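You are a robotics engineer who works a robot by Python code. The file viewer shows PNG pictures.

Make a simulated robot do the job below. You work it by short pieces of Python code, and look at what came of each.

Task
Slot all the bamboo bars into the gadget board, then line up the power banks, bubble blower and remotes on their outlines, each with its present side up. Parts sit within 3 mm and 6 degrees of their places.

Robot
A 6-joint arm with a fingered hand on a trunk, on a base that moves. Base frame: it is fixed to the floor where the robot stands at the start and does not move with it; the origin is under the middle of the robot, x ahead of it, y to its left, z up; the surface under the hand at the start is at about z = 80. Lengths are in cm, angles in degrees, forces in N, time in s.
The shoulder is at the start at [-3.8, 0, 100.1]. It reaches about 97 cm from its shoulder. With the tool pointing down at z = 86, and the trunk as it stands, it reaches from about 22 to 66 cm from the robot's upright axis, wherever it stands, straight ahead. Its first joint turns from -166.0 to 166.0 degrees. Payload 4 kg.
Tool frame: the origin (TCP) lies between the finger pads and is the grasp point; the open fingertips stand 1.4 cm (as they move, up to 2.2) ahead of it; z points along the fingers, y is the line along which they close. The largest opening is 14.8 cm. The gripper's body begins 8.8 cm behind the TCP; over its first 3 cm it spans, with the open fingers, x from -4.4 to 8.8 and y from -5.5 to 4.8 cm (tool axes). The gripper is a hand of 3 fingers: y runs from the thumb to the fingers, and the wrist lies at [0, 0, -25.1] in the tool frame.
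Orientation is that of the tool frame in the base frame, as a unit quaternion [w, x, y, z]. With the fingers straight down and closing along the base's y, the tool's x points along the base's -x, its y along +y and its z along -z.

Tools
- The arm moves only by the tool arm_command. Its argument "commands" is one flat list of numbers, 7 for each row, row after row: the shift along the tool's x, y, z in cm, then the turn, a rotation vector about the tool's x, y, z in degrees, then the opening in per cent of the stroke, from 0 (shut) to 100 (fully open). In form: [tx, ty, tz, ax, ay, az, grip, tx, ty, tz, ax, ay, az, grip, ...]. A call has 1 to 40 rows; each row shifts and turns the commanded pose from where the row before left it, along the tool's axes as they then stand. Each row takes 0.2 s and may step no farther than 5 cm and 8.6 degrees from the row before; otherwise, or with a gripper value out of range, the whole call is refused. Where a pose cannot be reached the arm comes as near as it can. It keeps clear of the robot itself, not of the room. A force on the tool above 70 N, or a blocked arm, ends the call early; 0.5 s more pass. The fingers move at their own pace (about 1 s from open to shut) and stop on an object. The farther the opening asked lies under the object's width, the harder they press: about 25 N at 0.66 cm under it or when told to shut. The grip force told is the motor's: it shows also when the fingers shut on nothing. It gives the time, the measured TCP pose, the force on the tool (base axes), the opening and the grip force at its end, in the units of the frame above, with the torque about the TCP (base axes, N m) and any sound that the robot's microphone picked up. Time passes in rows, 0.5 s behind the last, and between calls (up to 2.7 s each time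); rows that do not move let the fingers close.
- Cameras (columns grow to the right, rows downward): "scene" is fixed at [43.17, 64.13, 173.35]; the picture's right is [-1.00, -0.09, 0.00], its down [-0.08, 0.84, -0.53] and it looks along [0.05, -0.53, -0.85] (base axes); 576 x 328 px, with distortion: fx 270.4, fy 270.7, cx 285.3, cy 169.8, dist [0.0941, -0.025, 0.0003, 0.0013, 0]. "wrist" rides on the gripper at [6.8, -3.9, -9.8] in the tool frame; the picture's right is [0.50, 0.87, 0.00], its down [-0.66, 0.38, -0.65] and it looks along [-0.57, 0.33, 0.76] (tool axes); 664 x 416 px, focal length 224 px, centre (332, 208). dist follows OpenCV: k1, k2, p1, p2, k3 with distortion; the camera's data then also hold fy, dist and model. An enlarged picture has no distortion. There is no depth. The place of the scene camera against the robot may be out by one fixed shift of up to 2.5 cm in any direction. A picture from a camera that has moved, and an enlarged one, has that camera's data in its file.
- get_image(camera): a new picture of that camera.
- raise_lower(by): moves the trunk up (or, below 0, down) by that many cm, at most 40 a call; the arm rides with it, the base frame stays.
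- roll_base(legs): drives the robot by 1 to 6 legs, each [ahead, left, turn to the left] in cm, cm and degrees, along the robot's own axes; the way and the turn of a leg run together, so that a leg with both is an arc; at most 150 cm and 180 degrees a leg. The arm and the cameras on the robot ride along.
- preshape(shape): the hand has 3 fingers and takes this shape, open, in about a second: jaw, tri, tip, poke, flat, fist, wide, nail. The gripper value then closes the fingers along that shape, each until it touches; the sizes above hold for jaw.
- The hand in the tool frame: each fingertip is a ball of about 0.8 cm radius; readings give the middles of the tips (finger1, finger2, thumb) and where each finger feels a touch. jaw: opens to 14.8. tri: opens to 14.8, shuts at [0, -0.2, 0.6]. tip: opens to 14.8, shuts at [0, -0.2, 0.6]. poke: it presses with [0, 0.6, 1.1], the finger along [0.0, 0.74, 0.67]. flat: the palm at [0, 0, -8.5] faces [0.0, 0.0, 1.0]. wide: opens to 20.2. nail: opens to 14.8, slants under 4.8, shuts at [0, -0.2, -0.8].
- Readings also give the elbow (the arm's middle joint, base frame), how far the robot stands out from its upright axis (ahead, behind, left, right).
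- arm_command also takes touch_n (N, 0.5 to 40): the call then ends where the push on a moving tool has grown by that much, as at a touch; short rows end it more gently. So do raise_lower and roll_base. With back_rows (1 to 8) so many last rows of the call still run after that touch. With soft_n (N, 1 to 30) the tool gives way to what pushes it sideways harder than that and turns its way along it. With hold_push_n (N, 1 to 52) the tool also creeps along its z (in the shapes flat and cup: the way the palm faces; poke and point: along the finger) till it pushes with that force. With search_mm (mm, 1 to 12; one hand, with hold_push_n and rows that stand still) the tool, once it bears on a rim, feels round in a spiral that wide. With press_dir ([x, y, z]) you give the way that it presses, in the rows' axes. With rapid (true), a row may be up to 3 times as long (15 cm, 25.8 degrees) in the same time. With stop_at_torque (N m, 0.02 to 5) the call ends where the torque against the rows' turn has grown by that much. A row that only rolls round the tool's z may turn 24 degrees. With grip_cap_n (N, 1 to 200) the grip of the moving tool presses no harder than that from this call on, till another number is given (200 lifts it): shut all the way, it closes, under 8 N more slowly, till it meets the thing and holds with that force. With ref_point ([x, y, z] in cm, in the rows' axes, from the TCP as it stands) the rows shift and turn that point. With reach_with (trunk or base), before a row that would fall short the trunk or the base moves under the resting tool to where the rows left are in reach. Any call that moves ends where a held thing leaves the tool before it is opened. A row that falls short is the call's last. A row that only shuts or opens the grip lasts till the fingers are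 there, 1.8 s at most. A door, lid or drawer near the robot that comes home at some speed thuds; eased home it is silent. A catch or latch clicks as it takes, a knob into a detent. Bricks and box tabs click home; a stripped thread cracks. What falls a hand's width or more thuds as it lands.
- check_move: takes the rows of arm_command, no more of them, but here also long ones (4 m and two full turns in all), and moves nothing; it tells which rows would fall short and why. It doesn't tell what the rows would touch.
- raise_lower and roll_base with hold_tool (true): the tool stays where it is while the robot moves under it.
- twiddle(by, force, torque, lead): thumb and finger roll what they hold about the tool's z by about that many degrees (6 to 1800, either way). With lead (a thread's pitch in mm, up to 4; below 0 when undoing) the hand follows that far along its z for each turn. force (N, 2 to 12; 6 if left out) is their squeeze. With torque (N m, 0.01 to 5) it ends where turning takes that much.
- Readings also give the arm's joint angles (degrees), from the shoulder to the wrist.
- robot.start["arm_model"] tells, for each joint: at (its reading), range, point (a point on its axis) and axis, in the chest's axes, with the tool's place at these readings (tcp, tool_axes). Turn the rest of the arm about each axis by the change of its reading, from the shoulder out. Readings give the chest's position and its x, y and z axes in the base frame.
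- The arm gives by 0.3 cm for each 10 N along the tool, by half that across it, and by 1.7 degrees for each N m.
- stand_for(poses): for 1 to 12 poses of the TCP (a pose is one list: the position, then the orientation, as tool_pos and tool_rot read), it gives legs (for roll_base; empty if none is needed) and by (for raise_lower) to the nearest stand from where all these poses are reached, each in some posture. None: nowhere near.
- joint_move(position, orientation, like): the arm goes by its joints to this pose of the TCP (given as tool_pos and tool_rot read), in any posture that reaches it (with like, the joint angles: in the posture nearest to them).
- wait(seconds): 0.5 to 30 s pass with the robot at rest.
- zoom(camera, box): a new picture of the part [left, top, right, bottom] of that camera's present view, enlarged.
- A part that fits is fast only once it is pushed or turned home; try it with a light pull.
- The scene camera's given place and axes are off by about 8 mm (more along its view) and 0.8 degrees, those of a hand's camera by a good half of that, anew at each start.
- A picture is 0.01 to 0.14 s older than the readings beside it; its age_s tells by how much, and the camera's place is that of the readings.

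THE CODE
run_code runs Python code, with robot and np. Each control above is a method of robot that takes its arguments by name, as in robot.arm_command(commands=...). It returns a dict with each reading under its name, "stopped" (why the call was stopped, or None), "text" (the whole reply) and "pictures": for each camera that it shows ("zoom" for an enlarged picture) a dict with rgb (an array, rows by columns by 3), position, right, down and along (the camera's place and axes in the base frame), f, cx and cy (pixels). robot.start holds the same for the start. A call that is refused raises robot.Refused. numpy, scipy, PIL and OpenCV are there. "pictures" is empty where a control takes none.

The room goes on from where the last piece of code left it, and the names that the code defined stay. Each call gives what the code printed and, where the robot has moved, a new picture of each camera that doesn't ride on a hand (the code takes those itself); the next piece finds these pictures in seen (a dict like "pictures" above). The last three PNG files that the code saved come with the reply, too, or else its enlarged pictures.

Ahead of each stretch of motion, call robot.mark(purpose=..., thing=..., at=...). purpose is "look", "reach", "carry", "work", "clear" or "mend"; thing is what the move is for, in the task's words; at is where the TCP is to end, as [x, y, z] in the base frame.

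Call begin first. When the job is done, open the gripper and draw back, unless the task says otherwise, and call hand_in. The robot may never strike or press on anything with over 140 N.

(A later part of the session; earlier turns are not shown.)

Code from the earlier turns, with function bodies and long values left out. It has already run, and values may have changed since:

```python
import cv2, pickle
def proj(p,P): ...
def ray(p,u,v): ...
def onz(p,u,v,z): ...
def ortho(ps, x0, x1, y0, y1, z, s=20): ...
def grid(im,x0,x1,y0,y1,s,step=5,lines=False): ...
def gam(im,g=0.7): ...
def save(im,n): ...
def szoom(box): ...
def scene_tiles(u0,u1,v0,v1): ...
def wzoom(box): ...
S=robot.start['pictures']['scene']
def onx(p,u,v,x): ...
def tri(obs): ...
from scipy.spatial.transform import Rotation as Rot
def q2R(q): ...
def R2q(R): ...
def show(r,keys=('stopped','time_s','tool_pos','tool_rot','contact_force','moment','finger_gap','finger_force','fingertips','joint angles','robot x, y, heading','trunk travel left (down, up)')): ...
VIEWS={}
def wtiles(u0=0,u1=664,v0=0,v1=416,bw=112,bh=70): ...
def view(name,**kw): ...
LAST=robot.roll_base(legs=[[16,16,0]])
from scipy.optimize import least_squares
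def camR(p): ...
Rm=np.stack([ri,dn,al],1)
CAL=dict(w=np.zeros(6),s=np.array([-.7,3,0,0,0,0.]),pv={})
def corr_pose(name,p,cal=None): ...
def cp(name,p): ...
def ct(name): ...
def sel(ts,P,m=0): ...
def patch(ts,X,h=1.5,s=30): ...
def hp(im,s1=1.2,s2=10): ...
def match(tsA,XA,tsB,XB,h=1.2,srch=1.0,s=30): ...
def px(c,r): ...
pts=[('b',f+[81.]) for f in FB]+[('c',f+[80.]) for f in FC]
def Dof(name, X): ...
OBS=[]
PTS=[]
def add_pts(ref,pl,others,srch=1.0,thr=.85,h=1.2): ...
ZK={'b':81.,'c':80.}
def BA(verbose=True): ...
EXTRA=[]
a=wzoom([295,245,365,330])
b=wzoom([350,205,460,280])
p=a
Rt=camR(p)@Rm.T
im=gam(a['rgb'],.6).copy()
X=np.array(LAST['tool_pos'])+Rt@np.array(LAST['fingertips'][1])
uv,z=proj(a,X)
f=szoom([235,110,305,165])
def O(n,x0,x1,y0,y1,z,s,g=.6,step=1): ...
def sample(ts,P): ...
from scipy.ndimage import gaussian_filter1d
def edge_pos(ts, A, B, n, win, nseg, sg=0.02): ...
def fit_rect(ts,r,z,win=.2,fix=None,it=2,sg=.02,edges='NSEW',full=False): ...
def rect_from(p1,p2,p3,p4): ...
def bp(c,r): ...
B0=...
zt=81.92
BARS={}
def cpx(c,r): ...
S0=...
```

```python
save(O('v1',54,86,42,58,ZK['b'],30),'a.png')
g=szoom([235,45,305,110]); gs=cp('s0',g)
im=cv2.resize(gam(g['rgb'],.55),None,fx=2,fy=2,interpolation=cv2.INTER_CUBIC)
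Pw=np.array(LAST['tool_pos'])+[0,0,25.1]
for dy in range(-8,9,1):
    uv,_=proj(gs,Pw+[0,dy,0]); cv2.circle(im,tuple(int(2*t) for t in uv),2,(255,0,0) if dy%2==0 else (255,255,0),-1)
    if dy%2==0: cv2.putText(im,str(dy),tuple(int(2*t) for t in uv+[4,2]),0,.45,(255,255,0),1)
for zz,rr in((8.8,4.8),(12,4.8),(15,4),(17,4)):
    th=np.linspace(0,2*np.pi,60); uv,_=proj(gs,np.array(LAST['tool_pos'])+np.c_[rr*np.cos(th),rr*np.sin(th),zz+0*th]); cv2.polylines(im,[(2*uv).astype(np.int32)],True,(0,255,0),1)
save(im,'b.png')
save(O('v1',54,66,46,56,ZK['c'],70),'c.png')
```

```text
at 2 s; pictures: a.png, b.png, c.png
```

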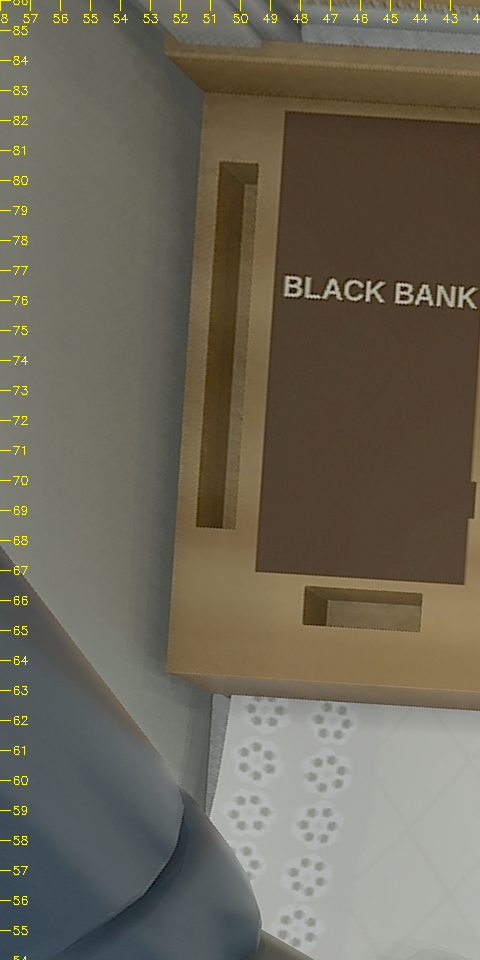

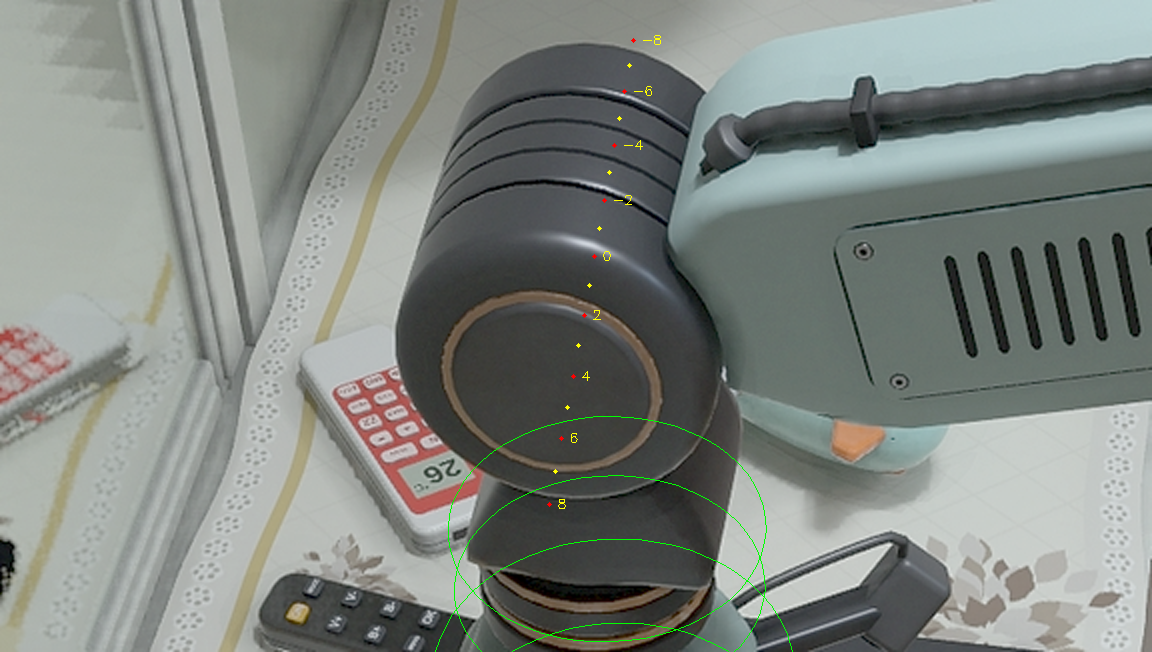

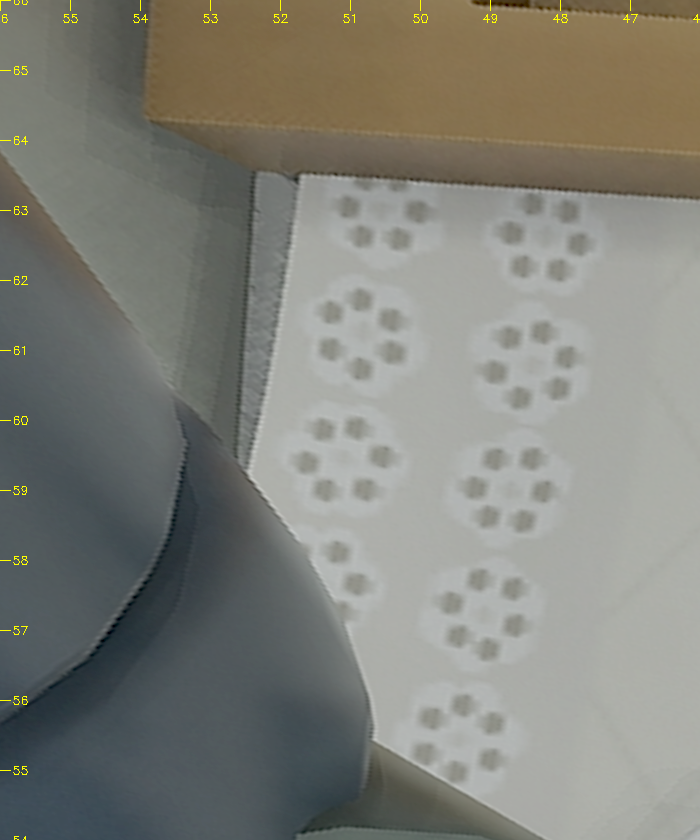

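```python
from scipy.spatial.transform import Slerp
MOUNT=np.array([6.8,-3.92,-9.76])
def Rtool(yaw,tx=0,ty=0):
    # yaw = heading of the tool's x axis; then tilts about the tool's own x and y
    a=np.radians(yaw); x=np.array([np.cos(a),np.sin(a),0]); z=np.array([0,0,-1.]); R=np.stack([x,np.cross(z,x),z],1)
    return R@Rot.from_rotvec(np.radians([tx,0,0])).as_matrix()@Rot.from_rotvec(np.radians([0,ty,0])).as_matrix()
def campose(p):
    R=camR(p)@Rm.T; return np.array(p['position'])-R@MOUNT,R
def now():
    return campose(robot.get_image(camera='wrist')['pictures']['wrist'])
GRIP=100.
def plan(wps,start=None,v=4.0,w=7.5,rnd=3.0,ease=True,g0=None):
    p0,R0=start if start is not None else now()
    P=[np.array(p0,float)]+[np.array(a[0],float) for a in wps]; Rs=[R0]+[a[1] for a in wps]; G=[GRIP if g0 is None else g0]+[a[2] for a in wps]
    dp=[];dq=[];dg=[];ds=[]
    for i in range(len(P)-1):
        ang=np.degrees(Rot.from_matrix(Rs[i].T@Rs[i+1]).magnitude()); L=np.linalg.norm(P[i+1]-P[i])
        vi=wps[i][3] if len(wps[i])>3 else v
        c=max(L/vi,ang/w,abs(G[i+1]-G[i])/20,1e-3); n=max(2,int(np.ceil(c*20))); t=(np.arange(n)+1)/n
        dp.append(P[i]+(P[i+1]-P[i])*t[:,None]); dq.append(Slerp([0,1],Rot.from_matrix([Rs[i],Rs[i+1]]))(t).as_quat()); dg.append(G[i]+(G[i+1]-G[i])*t)
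    dp=np.vstack([P[0][None]]+dp); dq=np.vstack([Rot.from_matrix(R0).as_quat()[None]]+dq); dg=np.r_[G[0],np.concatenate(dg)]
    for i in range(1,len(dq)):
        if dq[i]@dq[i-1]<0: dq[i]*=-1
    D=np.c_[dp,dq,dg]
    if ease:
        k=int(rnd*10)|1; D=np.vstack([np.repeat(D[:1],k,0),D,np.repeat(D[-1:],k,0)]); ker=np.ones(k)/k
        D=np.stack([np.convolve(D[:,j],ker,'valid') for j in range(8)],1)[1:-1]
    N=max(1,int(np.ceil((len(D)-1)/20))); ii=np.linspace(0,len(D)-1,N+1)
    D=np.stack([np.interp(ii,np.arange(len(D)),D[:,j]) for j in range(8)],1)
    Rr=Rot.from_quat(D[:,3:7]).as_matrix(); rows=[]
    for i in range(N):
        rows.append(list(Rr[i].T@(D[i+1,:3]-D[i,:3]))+list(np.degrees(Rot.from_matrix(Rr[i].T@Rr[i+1]).as_rotvec()))+[float(np.clip(round(D[i+1,7],2),0,100))])
    return rows,D
def flat(rows): return [float(x) for r in rows for x in r]
def run(rows,**kw):
    global LAST,GRIP
    LAST=robot.arm_command(commands=flat(rows),**kw); GRIP=rows[-1][6]; return LAST
def brief(r=None):
    r=r or LAST; p,R=now()
    print('t',r['time_s'],'stop',r['stopped'],'p',p.round(2),'F',r['contact_force'],'M',r['moment'],'gap',r['finger_gap'],'ff',r['finger_force'],'tips',r['fingertips'],{k:v for k,v in r.items() if 'touch' in k or 'sound' in k or 'felt' in k or 'heard' in k})
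def err(pt,Rt):
    p,R=now(); return (p-pt).round(3),np.degrees(Rot.from_matrix(R@Rt.T).as_rotvec()).round(2)
ZT=81.92
bar=BARS['F']; Rg=Rtool(86.2,8); pg=np.array([41.33,25.06,ZT-.45])-Rg@[0,3.95,.65]
ph_=pg+[0,0,5]
rows,D=plan([(ph_+[0,0,3],Rg,100),(ph_,Rg,100)])
print(len(rows),robot.check_move(commands=flat(rows))['text'])
```

```text
15 every row is in reach
fingertips at the last pose, as now bent (base frame): [[41.9, 32.0, 86.5], [40.9, 17.8, 86.5], [29.2, 25.7, 88.2]]
at 2 s; pictures: scene
```

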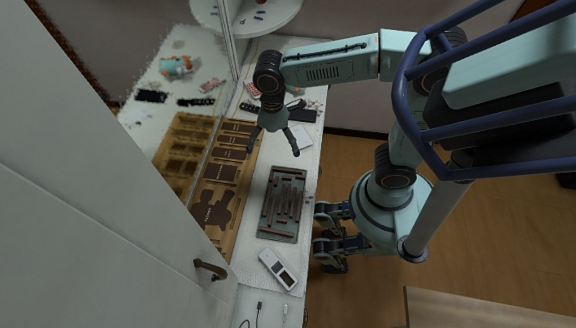

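```python
robot.mark(purpose='reach',thing='long bamboo bar',at=pg.round(1).tolist())
run(rows); print(LAST['text']); print(err(ph_,Rg))
v=view('v2')
def big(im,g=.6,f=2): return cv2.resize(gam(im,g),None,fx=f,fy=f,interpolation=cv2.INTER_CUBIC)
save(big(v['full']['rgb']),'a.png')
save(O('v2',34,66,-20,40,ZK['c'],22,step=5),'b.png')
save(big(szoom([255,160,345,230])['rgb']),'c.png')
```

```text
time_s: 5.3
tool_pos: [37.41, 25.19, 87.68]
tool_rot: [-0.052, 0.727, 0.683, -0.047]
contact_force: [-0.3, -0.2, -0.2]
moment: [0.04, 0.03, 0.03]
finger_gap: 14.8
finger_force: 0.0
shape: jaw
fingertips: [[7.1, 4.08, 0.61], [-7.15, 4.09, 0.59], [-0.04, -8.23, 0.64]]
joint angles: [-19.1, -8.0, 0.0, 139.2, -0.8, 45.5, 23.2]
elbow: [18.28, 15.49, 137.44]
joints allow a turn about the tool's z of: [150.0, -190.0]
trunk travel left (down, up): [-15.0, 16.7]
robot x, y, heading: [16.21, 15.99, -0.3]
stands out: [30.5, 31.6, 35.7, 26.0]
chest position: [9.4, 16.05, 100.55]
chest axes: [[0.9806, 0.0009, -0.196], [-0.0009, 1.0, 0.0], [0.196, 0.0001, 0.9806]]
(array([-0.08 , -0.063, -0.058]), array([-0.01,  0.15,  0.14]))
at 5 s; pictures: scene, a.png, b.png, c.png
```

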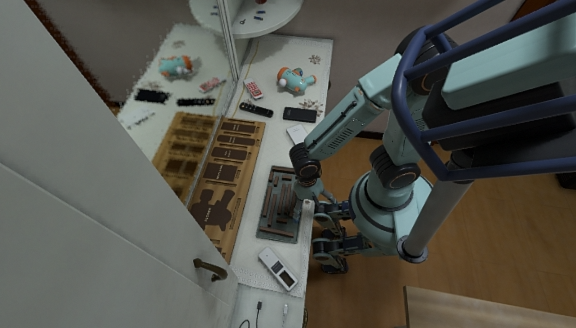

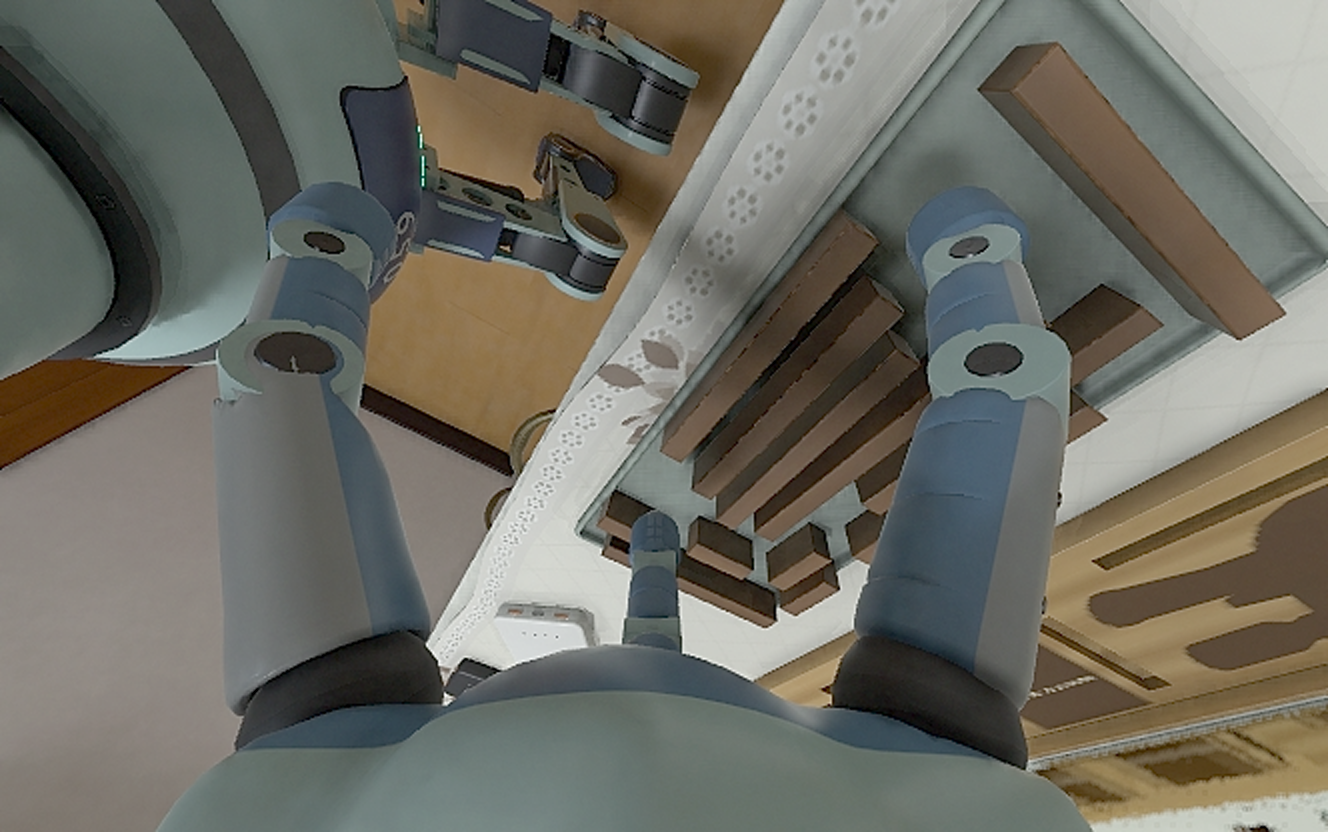

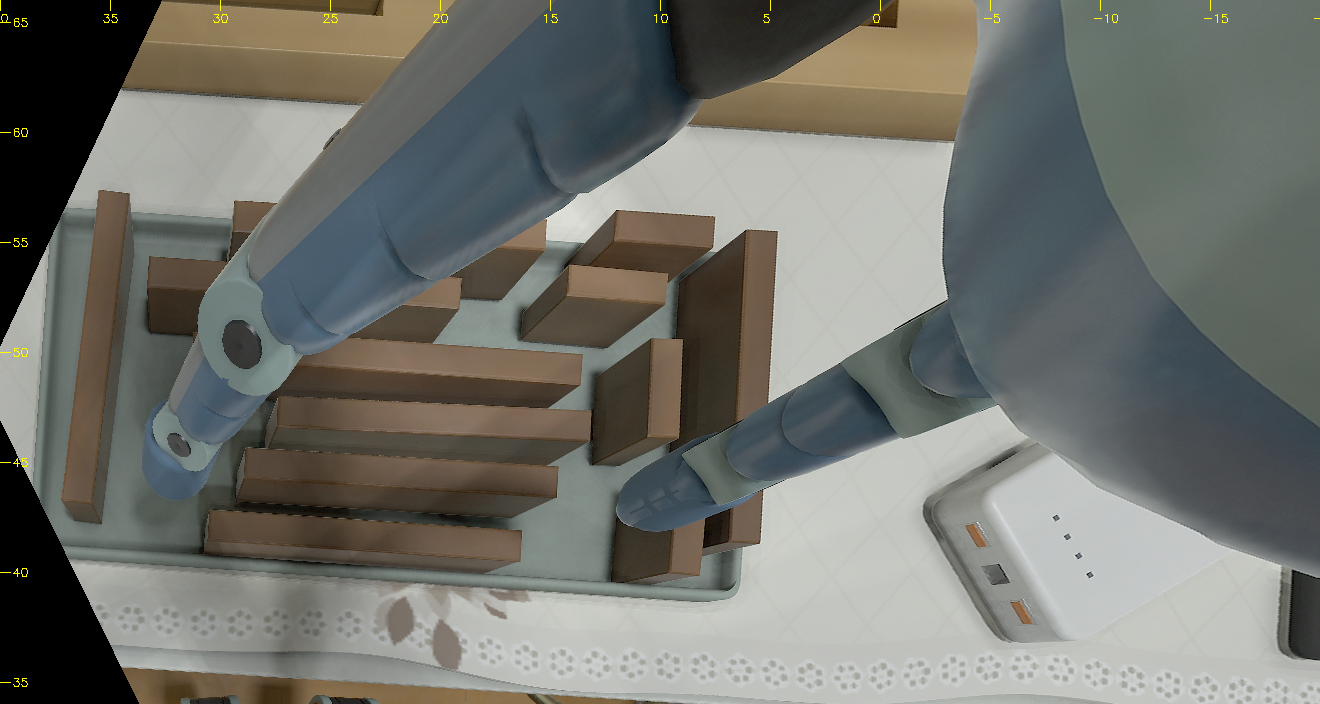

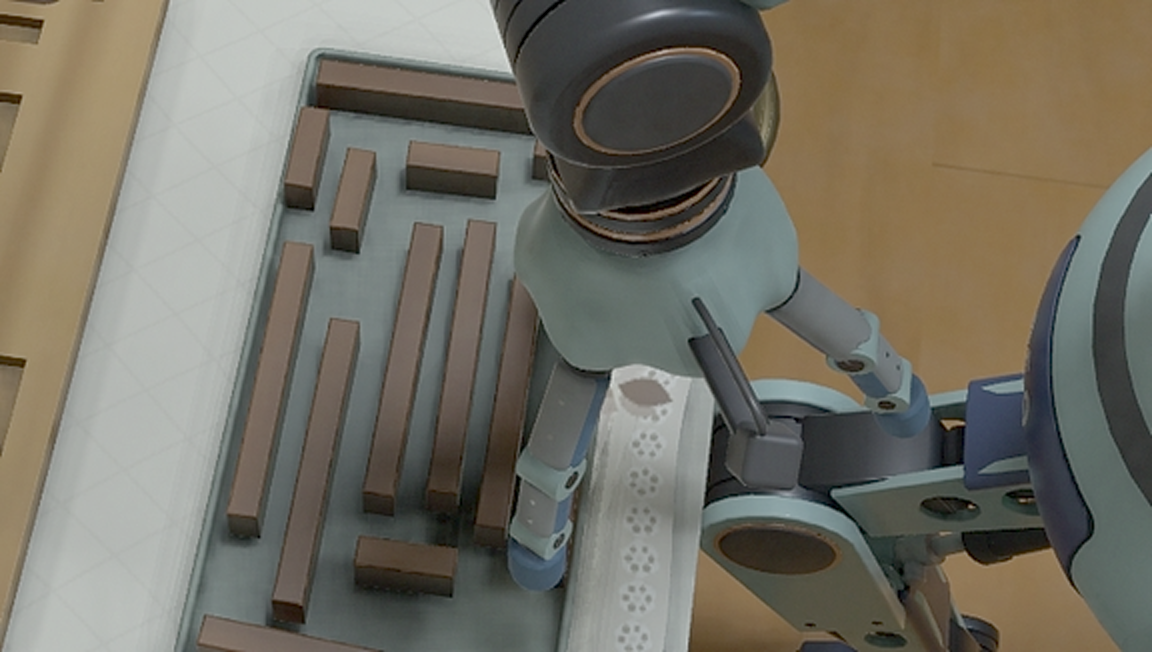

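```python
VIEWS['s1']=dict(full=S,tiles=scene_tiles(225,345,40,165),r=LAST)
pl=[('c',[38.55,21.2,ZK['c']]),('c',[37.8,22.6,ZK['c']]),('c',[37.3,20.3,ZK['c']])]
add_pts('v2',pl,['v0','v1','s0'],1.2,.8)
pl=[('c',[37.8,y,ZK['c']]) for y in(25,27.5,30,32.5)]+[('c',[35.9+(y-15)*.02,y,ZK['c']]) for y in(14,11,8,5,2,-2)]
add_pts('v2',pl,['v0','v1','s0'],.8,.8)
pl=[('b',[x,y,ZK['b']]) for x,y in[(66.2,21.8),(70.3,21.3),(72,25.6),(74.6,21.8),(78.5,21.6),(74.5,14.8),(74.3,11.5),(68,16.9),(80.2,16.1)]]
add_pts('v2',pl,['v0','v1','s0'],1.2,.85)
BA()
```

```text
{'v0': 3, 'v1': 2, 's0': 2}
{'v0': 8, 'v1': 4, 's0': 10}
{'v0': 3, 'v1': 6, 's0': 6}
w [ 0.323 -0.168 -0.19  -0.187  0.128 -0.265] sd [0.068 0.203 0.223 0.074 0.108 0.123]
s [-0.774  2.908  0.026  0.267  0.132 -0.088]
{'b': np.float64(80.936), 'c': np.float64(79.646)} [0.304 0.302]
s0 49 med 0.011 max 0.033 []
v0 50 med 0.007 max 0.071 [ 0.024  0.028  0.023  0.042 -0.013 -0.037]
v1 54 med 0.006 max 0.053 [-0.026 -0.033  0.016 -0.008 -0.061  0.021]
v2 19 med 0.006 max 0.043 [ 0.002  0.004 -0.038  0.066  0.028  0.028]
at 5 s; pictures: 242_zoom.png, 243_zoom.png, 244_zoom.png
```

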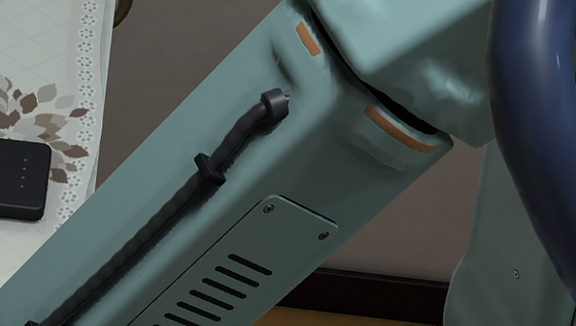

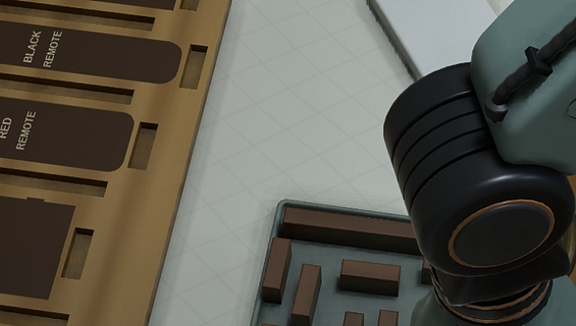

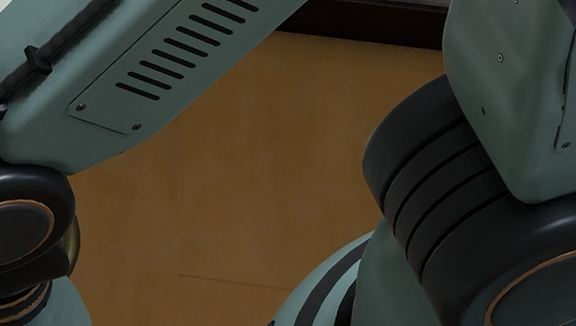

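```python
def tpose(name):
    # tool pose belonging to a stored wrist view (with its small correction)
    p,R=campose(VIEWS[name]['full']); e=CAL['pv'].get(name)
    if e is not None:
        dR=Rot.from_rotvec(np.radians(e[3:])).as_matrix(); C=np.array(VIEWS[name]['full']['position']); p=C+e[:3]+dR@(p-C); R=dR@R
    return p,R
def ball(im,p,X,r=.8,f=2,col=(255,0,0)):
    d=X-p['position']; L=np.linalg.norm(d); d/=L; a=np.cross(d,[.3,.2,1]); a/=np.linalg.norm(a); b=np.cross(d,a); th=np.linspace(0,2*np.pi,50)
    rr=r*np.sqrt(1-r*r/L/L); uv,_=proj(p,X-d*r*r/L+rr*(np.cos(th)[:,None]*a+np.sin(th)[:,None]*b)); cv2.polylines(im,[(f*uv).astype(np.int32)],True,col,1,cv2.LINE_AA)
def tipsW(name): 
    p,R=tpose(name); return p+np.array(VIEWS[name]['r']['fingertips'])@R.T
def crop_at(ts,X,half=2.2,n=400):
    # virtual view centred on X
    C=ts[0]['position']; al=(X-C); L=np.linalg.norm(al); al=al/L; ri=np.cross(ts[0]['down'],al); ri/=np.linalg.norm(ri); dn=np.cross(al,ri)
    q=dict(position=C,right=ri,down=dn,along=al,f=n/2/half*L,cx=n/2,cy=n/2)
    g=(np.arange(n)+.5-n/2)/q['f']; P=C+L*(al+g[None,:,None]*ri+g[:,None,None]*dn)
    I,ok=sample(sel(ts,P[::n//4-1,::n//4-1].reshape(-1,3),20),P); q['rgb']=I.astype(np.uint8); return q
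tw=tipsW('v2'); out=[]
sz=[cp('s0',szoom([270,175,366,229]))]
for ts,i in((ct('v2'),0),(ct('v2'),1),(ct('v2'),2),(sz,0),(sz,2)):
    q=crop_at(ts,tw[i]); im=gam(q['rgb'],.55).copy(); ball(im,q,tw[i],f=1); out.append(im)
tw1=tipsW('v1')
for i in(0,1):
    q=crop_at([cp('s0',f)],tw1[i]); im=gam(q['rgb'],.55).copy(); ball(im,q,tw1[i],f=1); out.append(im)
tw0=tipsW('v0');q=crop_at(ct('s0'),tw0[1]); im=gam(q['rgb'],.55).copy(); ball(im,q,tw0[1],f=1); out.append(im)
save(np.vstack([np.hstack(out[:4]),np.hstack(out[4:])]),'a.png')
```

```text
at 5 s; pictures: a.png
```

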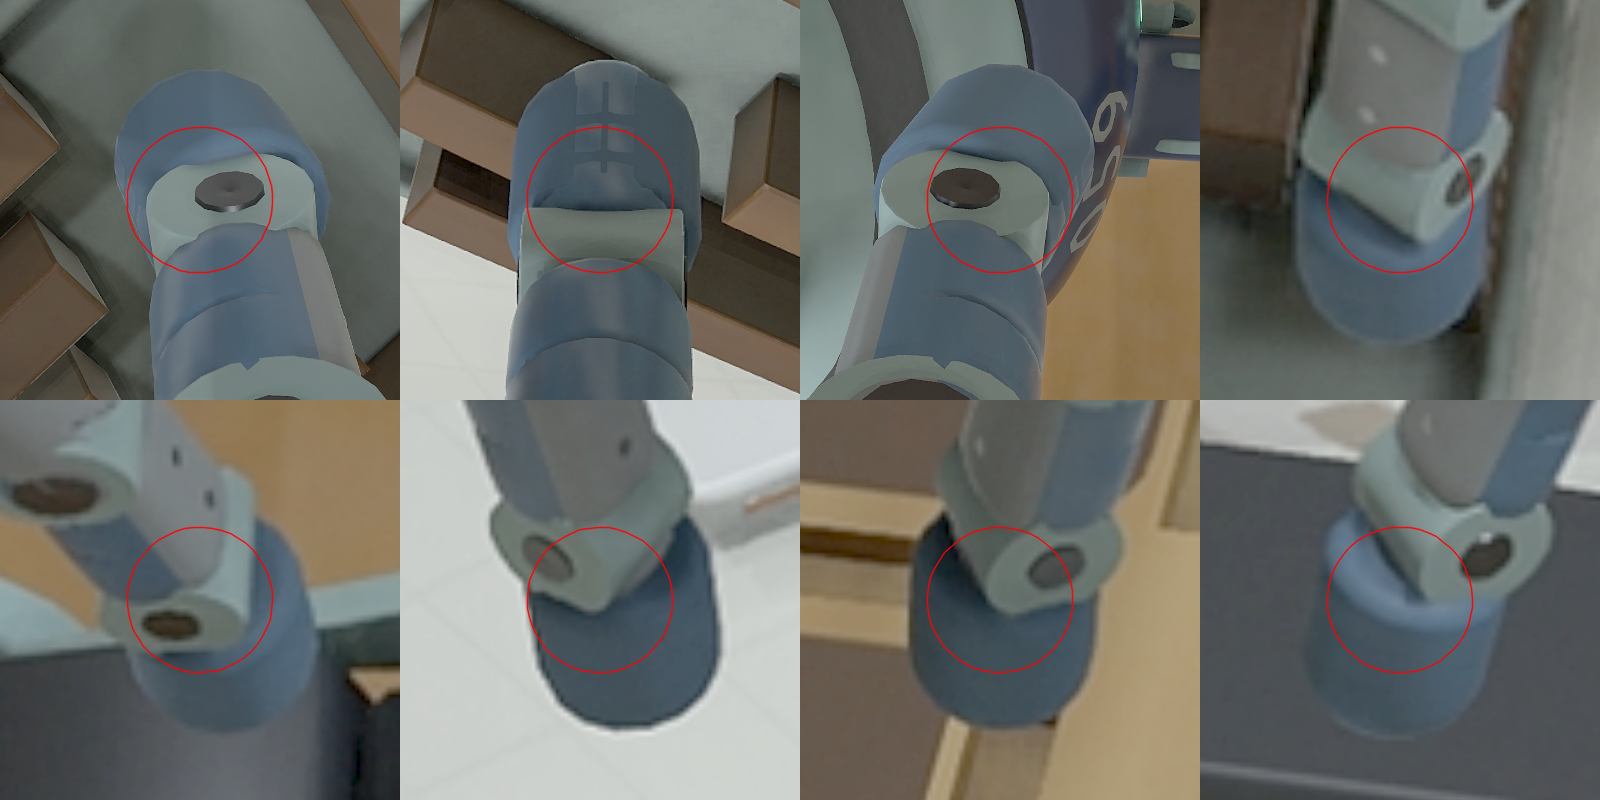

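```python
AM=robot.start['arm_model']
def fk(r,q=None):
    q=np.array(r['joint angles'] if q is None else q); Rc=np.array(r['chest axes']).T; pc=np.array(r['chest position'])
    R=np.eye(3); t=np.zeros(3); pts=[];axs=[]
    for i in range(7):
        ax=np.array(AM['axis'][i]); pt=np.array(AM['point'][i]); pts.append(pc+Rc@(R@pt+t)); axs.append(Rc@R@ax)
        if np.linalg.norm(ax)<.5: continue
        Ri=Rot.from_rotvec(ax/np.linalg.norm(ax)*np.radians(q[i]-AM['at'][i])).as_matrix()
        t=R@(pt-Ri@pt)+t; R=R@Ri
    return pc+Rc@(R@np.array(AM['tcp'])+t),Rc@R@np.array(AM['tool_axes']).T,np.array(pts),np.array(axs)
g2=szoom([270,135,366,189])
out=[];rings=[]
for name,pic in(('v1',g),('v2',g2)):
    r=VIEWS[name]['r']; p,R=tpose(name); _,_,pts_,axs=fk(r); Wc=p-25.1*R[:,2]; print(Wc.round(2),pts_[5].round(2),axs[5].round(3))
    pc=cp('s0',pic); im=pic['rgb'].astype(float); c0,_=proj(pc,Wc+4.2*axs[5])
    # find copper ring along radial lines in the cap plane
    ax=axs[5]; e1=np.cross(ax,[0,0,1]); e1/=np.linalg.norm(e1); e2=np.cross(ax,e1); th=np.linspace(0,2*np.pi,72,endpoint=False); rr=np.arange(2.0,4.3,.01)
    P=Wc+4.2*ax+rr[None,:,None]*(np.cos(th)[:,None,None]*e1+np.sin(th)[:,None,None]*e2)
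    I,ok=sample([pc],P); sc=gaussian_filter1d(I[...,0]-I[...,2],5,axis=1); j=sc.argmax(1); good=sc.max(1)>12
    Q=P[np.arange(72),j][good]; uv,_=proj(pc,Q); rings.append((pic,uv,Wc,ax))
    im=big(pic['rgb']).copy()
    for u in uv: cv2.circle(im,(int(2*u[0]),int(2*u[1])),1,(0,255,0),-1)
    out.append(im[:,300:900] if name=='v1' else im[:,150:750])
def fr(x):
    res=[]
    for pic,uv,Wc,ax in rings:
        pc=cp('s0',pic); C=pc['position']+np.array([x[0],0,x[1]]); c=Wc+x[2]*ax
        for u in uv:
            d=ray(pc,*u); X=C+d*((c-C)@ax)/(d@ax); res.append(np.linalg.norm(X-c)-x[3])
    return np.array(res)
s=least_squares(fr,[0,0,4.2,3],loss='soft_l1',f_scale=.03); print(s.x,np.std(s.fun),np.sqrt(np.diag(np.linalg.inv(s.jac.T@s.jac)))*.03)
save(np.hstack(out),'a.png')
```

```text
[ 50.81  14.79 131.93] [ 50.97  14.67 131.77] [ 0.049  0.999 -0.003]
[ 41.    25.02 112.4 ] [ 40.88  24.93 112.3 ] [-0.332  0.942  0.055]
[0.10735257 0.2728874  4.12491713 2.43069413] 0.6646430983254146 [0.00772841 0.02618423 0.0193323  0.00512437]
at 5 s; pictures: a.png
```

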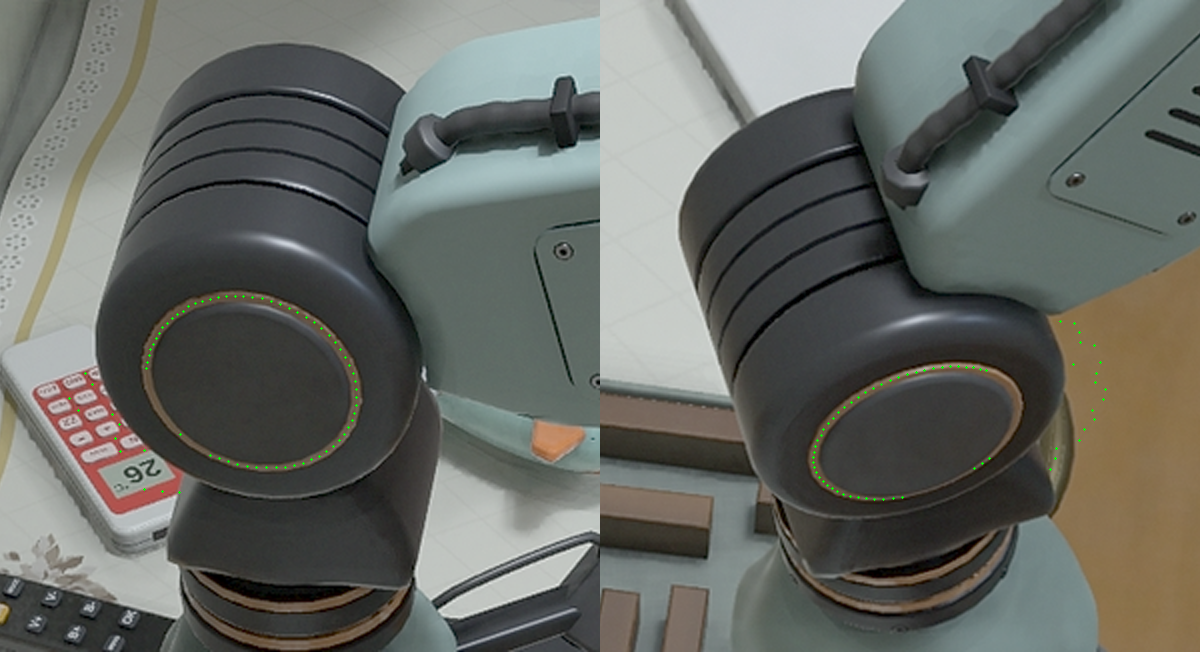

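```python
EXTRA=[lambda cal,z: np.array([(z['c']-79.92)/.08])]
BA()
ZT=ZK['b']+1.2
def refit_slots(views=('v1','v0')):
    out={}
    for k,r0 in SLOTS.items():
        rs=[]
        for n in views:
            r,q=fit_rect(ct(n),r0,ZK['b'],.15)
            if min(q.values())>=.6 and abs(r[4]-1.31)<.05 and abs(r[3]-r0[3])<.08: rs.append(r)
        out[k]=np.mean(rs,0) if rs else None
        print(k,len(rs),None if not rs else out[k].round(2),None if len(rs)<2 else (rs[0]-rs[1]).round(2))
    return out
SLOTS=dict(L1=[70.36,-14.31],L2=[70.82,-6.95],L3=[71.25,-.27],L4=[71.75,7.6],L5=[72.42,18.1],L6=[73.84,40.31],L7=[74.48,50.42],L8=[64.5,29.77],S1=[62.33,-10.1],S2=[61.25,-2.99],S3=[63.73,4.16],S4=[66.63,13.2],S5=[65.7,45.88])
r,_=fit_rect(ct('v1'),SLOTS['L8']+[86.3,12.2,1.31],ZK['b'],.55); sh=r[:2]-SLOTS['L8']; print(sh,r)
SLOTS={k:np.array(list(np.array(v)+sh)+([-3.67,12.21,1.31] if k[0]=='L' and k!='L8' else [86.33,12.21 if k=='L8' else 3.94,1.31])) for k,v in SLOTS.items()}
o=refit_slots()
for k in o:
    if o[k] is not None: SLOTS[k][:2]=o[k][:2]
for k in BARS:
    BARS[k][:2]+=sh; BARS[k][3]=12.1 if k[0]!='s' else 3.83; BARS[k][4]=1.2
def drawrect(im,r,x1,y1,s,col=(0,255,0)):
    a=np.radians(r[2]); e=np.array([np.cos(a),np.sin(a)]); n=np.array([-e[1],e[0]]); P=np.array([r[:2]+i*e*r[3]/2+j*n*r[4]/2 for i,j in((1,1),(1,-1),(-1,-1),(-1,1))])
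    cv2.polylines(im,[np.round(np.c_[(y1-P[:,1])*s-.5,(x1-P[:,0])*s-.5]*16).astype(np.int32)],True,col,1,cv2.LINE_AA,4)
im=O('v2',38,56,7,39,ZT,46)
for k in BARS: drawrect(im,BARS[k],56,39,46)
for t in tipsW('v2'): cv2.circle(im,(int((39-t[1])*46),int((56-t[0])*46)),int(.8*46),(255,0,0),1)
save(im,'a.png')
```

```text
w [ 0.301  0.001 -0.369 -0.188  0.126 -0.263] sd [0.063 0.067 0.091 0.074 0.108 0.123]
s [-0.756  2.877  0.251  0.265  0.13  -0.091]
{'b': np.float64(81.192), 'c': np.float64(79.902)} [0.086 0.077]
s0 49 med 0.011 max 0.032 []
v0 50 med 0.007 max 0.072 [ 0.026  0.03   0.023  0.042 -0.011 -0.037]
v1 54 med 0.006 max 0.053 [-0.028 -0.035  0.016 -0.011 -0.059  0.021]
v2 19 med 0.005 max 0.043 [ 0.001  0.003 -0.035  0.062  0.025  0.027]
[-0.0819302   0.03763672] [64.4180698  29.80763672 86.39600881 12.16277244  0.42024429]
L1 0 None None
L2 0 None None
L3 0 None None
L4 0 None None
L5 0 None None
L6 0 None None
L7 1 [74.38 50.32 -3.74 12.26  1.31] None
L8 0 None None
S1 0 None None
S2 0 None None
S3 0 None None
S4 1 [66.52 13.33 86.92  3.92  1.28] None
S5 0 None None
at 5 s; pictures: a.png
```

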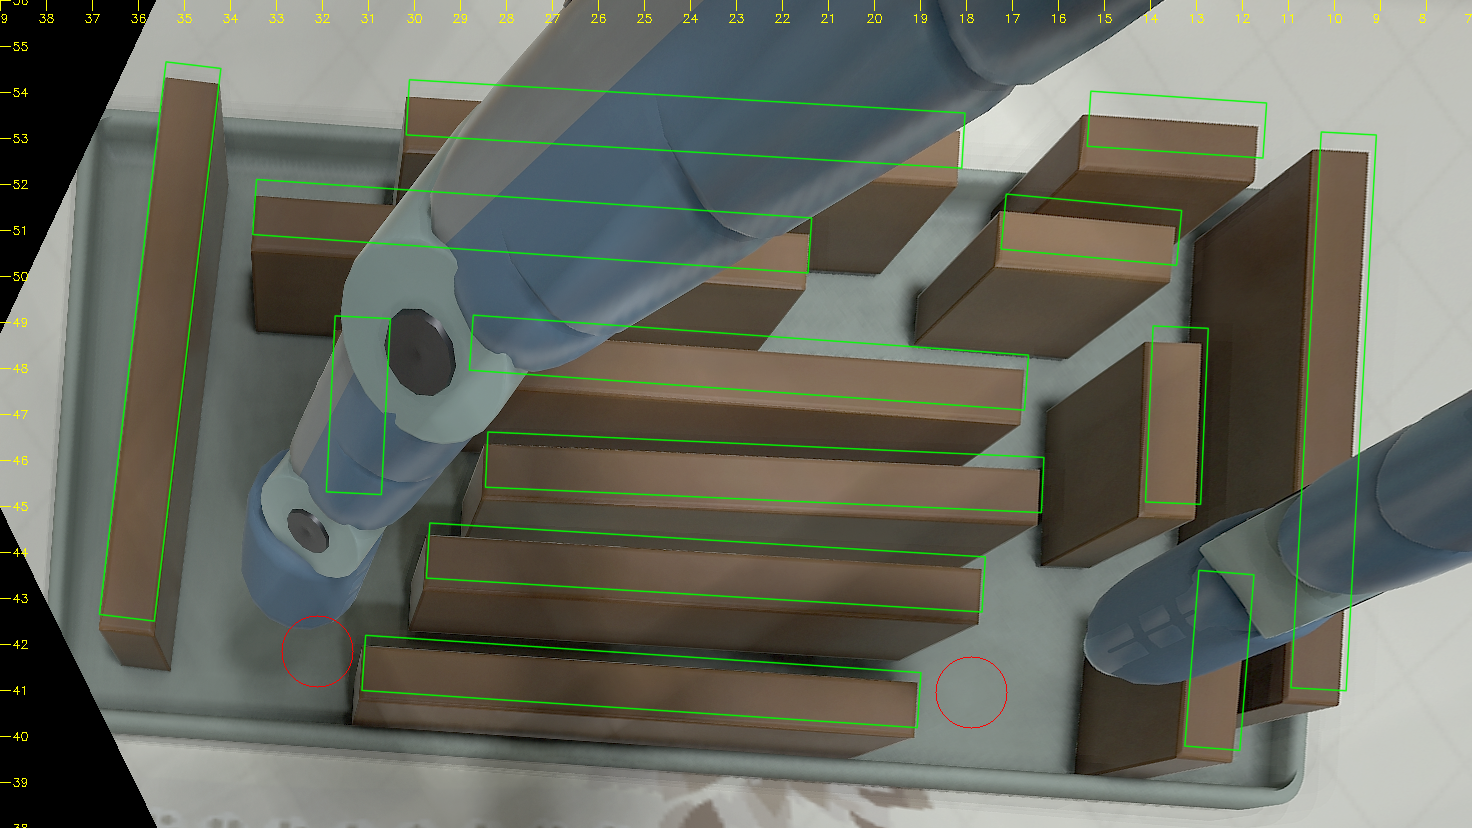

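```python
def coarse(ts,r,z,rng=.6,s=50,edges='NSEW',sg=1.2):
    cx,cy,yaw,L,W=r; a=np.radians(yaw); e=np.array([np.cos(a),np.sin(a),0]); n=np.array([-np.sin(a),np.cos(a),0]); c=np.array([cx,cy,z])
    ts=sel(ts,[[cx+i,cy+j,z] for i in(-L/2,0,L/2) for j in(-L/2,0,L/2)],30)
    A=np.arange(-L/2-rng-.1,L/2+rng+.1,1/s); B=np.arange(-W/2-rng-.1,W/2+rng+.1,1/s)
    I,ok=sample(ts,c+A[:,None,None]*e+B[None,:,None]*n); I=np.log(I+8); o=np.arange(-rng,rng+1e-9,1/s)
    ia=np.abs(A)<max(L/2-rng,.2); ib=np.abs(B)<max(W/2-rng,.2)
    gb=np.minimum(np.linalg.norm(gaussian_filter1d(I[ia].mean(0),sg,axis=0,order=1),axis=1),.05)
    db=o[np.argmax(gaussian_filter1d(np.interp(o-W/2,B,gb)+np.interp(o+W/2,B,gb),1))]
    ib=np.abs(B-db)<W/2-.15
    ga=np.minimum(np.linalg.norm(gaussian_filter1d(I[:,ib].mean(1),sg,axis=0,order=1),axis=1),.05)
    da=o[np.argmax(gaussian_filter1d(np.interp(o-L/2,A,ga)*('S' in edges)+np.interp(o+L/2,A,ga)*('N' in edges),1))]
    return np.array([*(c+da*e+db*n)[:2],yaw,L,W])
d=np.mean([coarse(ct('v1'),SLOTS[k],ZK['b'])[:2]-SLOTS[k][:2] for k in('L3','L4','L5','L6','S2','S3')],0); print(d)
for k in SLOTS:
    if k not in('L7','S4'): SLOTS[k][:2]+=d
SLOTS['L7'][:2]=np.array([74.48,50.42])+sh+d; SLOTS['S4'][:2]=np.array([66.63,13.2])+sh+d
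o=refit_slots()
for k in o:
    if o[k] is not None: SLOTS[k][:2]=o[k][:2]
for k in BARS: BARS[k][:2]+=d
for z in(ZT,ZT-.1):
  print(z)
  for k in('F','E','D','G','H','s2','s4','s5'):
    print(k,[ (fit_rect(ct(n),BARS[k],z,.15,fix=True,sg=.03)[0]-BARS[k])[:3].round(2).tolist() for n in('s0','v0','v1','v2')])
```

```text
[-0.4360232  0.1281726]
L1 2 [ 69.82 -14.03  -3.59  12.15   1.31] [0.04 0.   0.02 0.03 0.  ]
L2 1 [70.27 -6.71 -3.61 12.14  1.3 ] None
L3 2 [ 7.071e+01 -6.000e-02 -3.620e+00  1.215e+01  1.320e+00] [0.03 0.03 0.02 0.03 0.  ]
L4 1 [71.21  7.8  -3.66 12.16  1.32] None
L5 1 [71.87 18.24 -3.68 12.14  1.31] None
L6 1 [73.26 40.32 -3.72 12.14  1.3 ] None
L7 0 None None
L8 2 [63.97 29.83 86.38 12.17  1.31] [0.01 0.02 0.   0.01 0.01]
S1 2 [61.84 -9.85 86.44  3.92  1.29] [0.02 0.01 0.   0.   0.  ]
S2 2 [60.76 -2.76 86.41  3.93  1.31] [ 0.02  0.02 -0.01  0.02  0.01]
S3 2 [63.23  4.35 86.37  3.93  1.31] [0.01 0.03 0.16 0.01 0.02]
S4 2 [66.11 13.35 86.35  3.92  1.3 ] [0.02 0.02 0.12 0.01 0.02]
S5 2 [65.15 45.89 86.28  3.89  1.29] [ 0.01 -0.01  0.03  0.03  0.02]
82.39160674952606
F [[0.1, -0.09, -0.52], [0.2, -0.07, 0.18], [0.1, 0.01, 1.29], [0.03, 0.05, 2.47]]
E [[0.1, -0.07, 0.04], [0.17, -0.07, -0.03], [0.17, 0.01, 0.08], [0.19, -0.05, -0.17]]
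D [[0.09, -0.06, 0.04], [0.18, 0.02, 0.15], [0.16, -0.0, -0.04], [0.19, -0.04, 0.17]]
G [[0.08, -0.14, -0.12], [0.06, -0.12, 0.28], [0.07, -0.12, 0.5], [0.11, -0.12, -0.02]]
H [[0.1, 0.01, -0.02], [0.12, 0.0, -0.32], [-0.0, -0.02, 0.28], [0.06, 0.04, 0.07]]
s2 [[0.1, -0.01, -0.09], [0.13, -0.02, 0.33], [0.09, -0.1, 1.11], [0.11, 0.01, 0.47]]
s4 [[0.02, -0.01, -2.54], [-0.06, -0.02, 0.01], [-0.04, -0.0, -0.09], [-0.07, 0.05, -0.03]]
s5 [[-0.0, -0.01, -0.29], [0.08, -0.04, 0.39], [0.06, 0.02, 2.58], [0.07, 0.0, 0.07]]
82.29160674952607
F [[0.1, -0.13, -0.53], [0.22, 0.03, 0.02], [0.19, 0.01, 0.04], [0.03, 0.05, 2.25]]
E [[0.1, -0.12, 0.04], [0.22, 0.03, -0.02], [0.17, 0.01, 0.08], [0.21, -0.11, -0.09]]
D [[0.09, -0.11, 0.04], [0.23, 0.07, 0.05], [0.17, 0.01, -0.03], [0.22, -0.1, 0.02]]
G [[0.09, -0.17, -0.11], [0.14, -0.0, 0.28], [0.1, -0.04, 0.42], [0.2, -0.1, -0.05]]
H [[0.1, -0.05, -0.01], [0.16, 0.05, -0.32], [0.03, -0.02, 0.22], [0.15, -0.11, 0.05]]
s2 [[0.1, -0.07, -0.03], [0.18, 0.04, 0.79], [0.09, -0.09, 1.35], [0.18, -0.11, 0.49]]
s4 [[0.02, -0.07, -1.68], [0.01, 0.04, -0.01], [-0.02, -0.02, 0.03], [0.04, -0.08, -0.04]]
s5 [[0.01, -0.07, -0.44], [0.15, 0.02, 0.4], [0.09, 0.03, 2.22], [0.17, -0.11, 0.09]]
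at 5 s; pictures: none, as the robot has not moved
```

```python
ZT=82.37
for k in BARS: BARS[k][:2]+=dict(F=(.17,-.03),E=(.18,-.04),D=(.17,-.02),G=(.09,-.12),H=(.09,0),s2=(.11,-.02),s4=(-.02,0),s5=(.07,0)).get(k,(.12,-.04)); BARS[k][3]=12.05 if k[0]!='s' else 3.8
SLOTS['L7'][:2]=fit_rect(ct('v1'),[73.9,50.37,-3.67,12.15,1.31],ZK['b'],.12)[0][:2]
for k in SLOTS: SLOTS[k][3]=12.15 if k[0]=='L' else 3.92; SLOTS[k][2]=-3.66 if SLOTS[k][2]<0 else 86.34
print(SLOTS['L7'],BARS['F'])
bar=BARS['F']; Rg=Rtool(86.2,8); pg=np.array([bar[0],bar[1],ZT-.45])-Rg@[-.02,3.95,.65]
robot.mark(purpose='reach',thing='long bamboo bar',at=pg.round(1).tolist())
p0,R0=now()
rows,D=plan([(pg+[0,0,2.8],Rg,100),(pg,Rg,100)],v=1.0,rnd=1.5)
run(rows,touch_n=3); brief(); print(err(pg,Rg))
v=view('g1',u0=250,u1=560,v0=60,v1=340)
save(big(v['full']['rgb']),'a.png')
save(big(szoom([270,175,366,229])['rgb']),'c.png')
```

```text
[73.89213913 50.35120631 -3.66       12.15        1.31      ] [40.91845603 25.15396736 86.16006836 12.05        1.2       ]
t 7.5 stop None p [37.25 25.39 83.24] F [-0.2, 0.5, 0.1] M [-0.01, -0.03, 0.01] gap 14.8 ff 0.0 tips [[7.1, 4.08, 0.61], [-7.15, 4.09, 0.59], [-0.04, -8.23, 0.64]] {}
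(array([ 0.138, -0.035,  0.126]), array([ 0.09, -0.29, -0.03]))
at 8 s; pictures: scene, a.png, c.png
```

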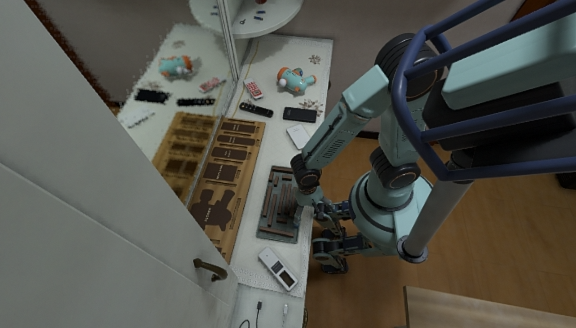

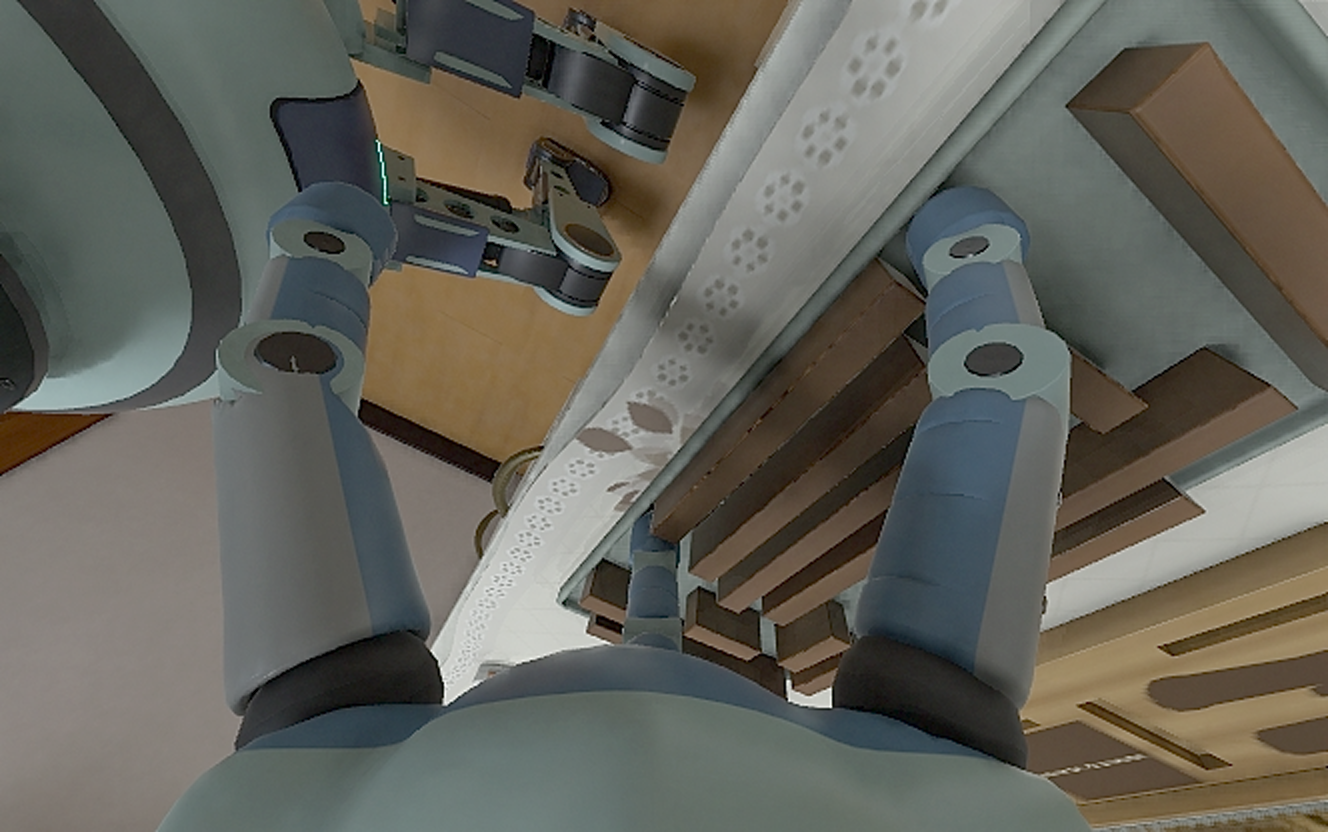

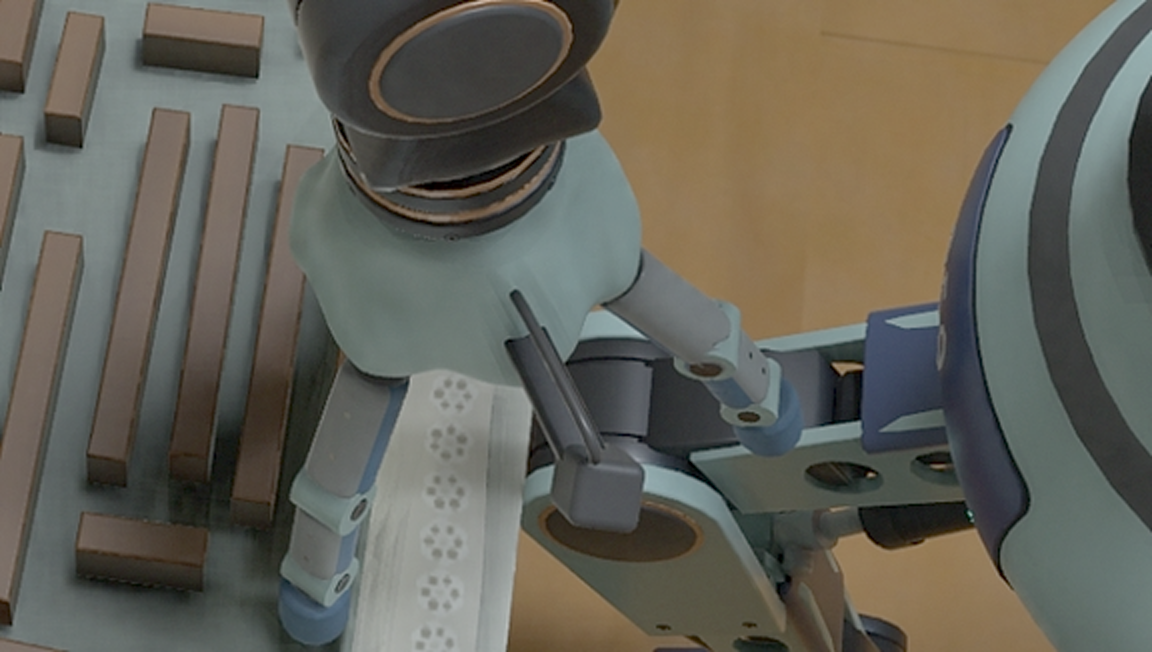

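```python
LOG=[]
def rel(dp,dR=None,n=1,grip=None,R=None):
    # rows for a world shift dp (and a world turn dR, degrees) in n steps
    if R is None: R=now()[1]
    rows=[]; dp=np.array(dp,float)/n; w=np.zeros(3) if dR is None else np.array(dR,float)/n
    for i in range(n):
        rows.append(list(R.T@dp)+list(R.T@w)+[GRIP if grip is None else grip]); R=Rot.from_rotvec(np.radians(w)).as_matrix()@R
    return rows
rows=rel([-.14,.03,-.15])+[[0]*6+[90]]
run(rows,grip_cap_n=12); print(LAST['text']); print(err(pg,Rg))
v=view('g2',u0=250,u1=560,v0=60,v1=340)
tw=tipsW('g2'); out=[]
for i in(0,1):
    q=crop_at(ct('g2'),tw[i],half=2.5,n=600); im=gam(q['rgb'],.5).copy(); ball(im,q,tw[i],f=1); out.append(im)
save(np.hstack(out),'a.png')
```

```text
time_s: 9.2
tool_pos: [36.76, 25.28, 82.96]
tool_rot: [-0.05, 0.729, 0.681, -0.044]
contact_force: [0.7, 0.2, 0.5]
moment: [-0.02, 0.02, 0.02]
finger_gap: 13.09
finger_force: 0.0
shape: jaw
fingertips: [[6.74, 3.61, 0.59], [-6.67, 3.7, 0.58], [0.02, -7.31, 0.75]]
touch: [[6.04, 3.61, 0.22], [-6.01, 3.76, 0.19], -]
joint angles: [-19.4, -1.8, 0.0, 142.8, -1.1, 35.3, 24.2]
elbow: [21.96, 16.78, 136.34]
joints allow a turn about the tool's z of: [150.0, -190.0]
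trunk travel left (down, up): [-15.0, 16.7]
robot x, y, heading: [16.2, 15.99, -0.2]
stands out: [29.8, 31.6, 35.7, 26.0]
chest position: [9.39, 16.05, 100.55]
chest axes: [[0.9806, 0.0009, -0.1959], [-0.0009, 1.0, 0.0], [0.1959, 0.0002, 0.9806]]
(array([-0.284,  0.025, -0.233]), array([ 0.17, -0.3 , -0.15]))
at 10 s; pictures: scene, a.png
```

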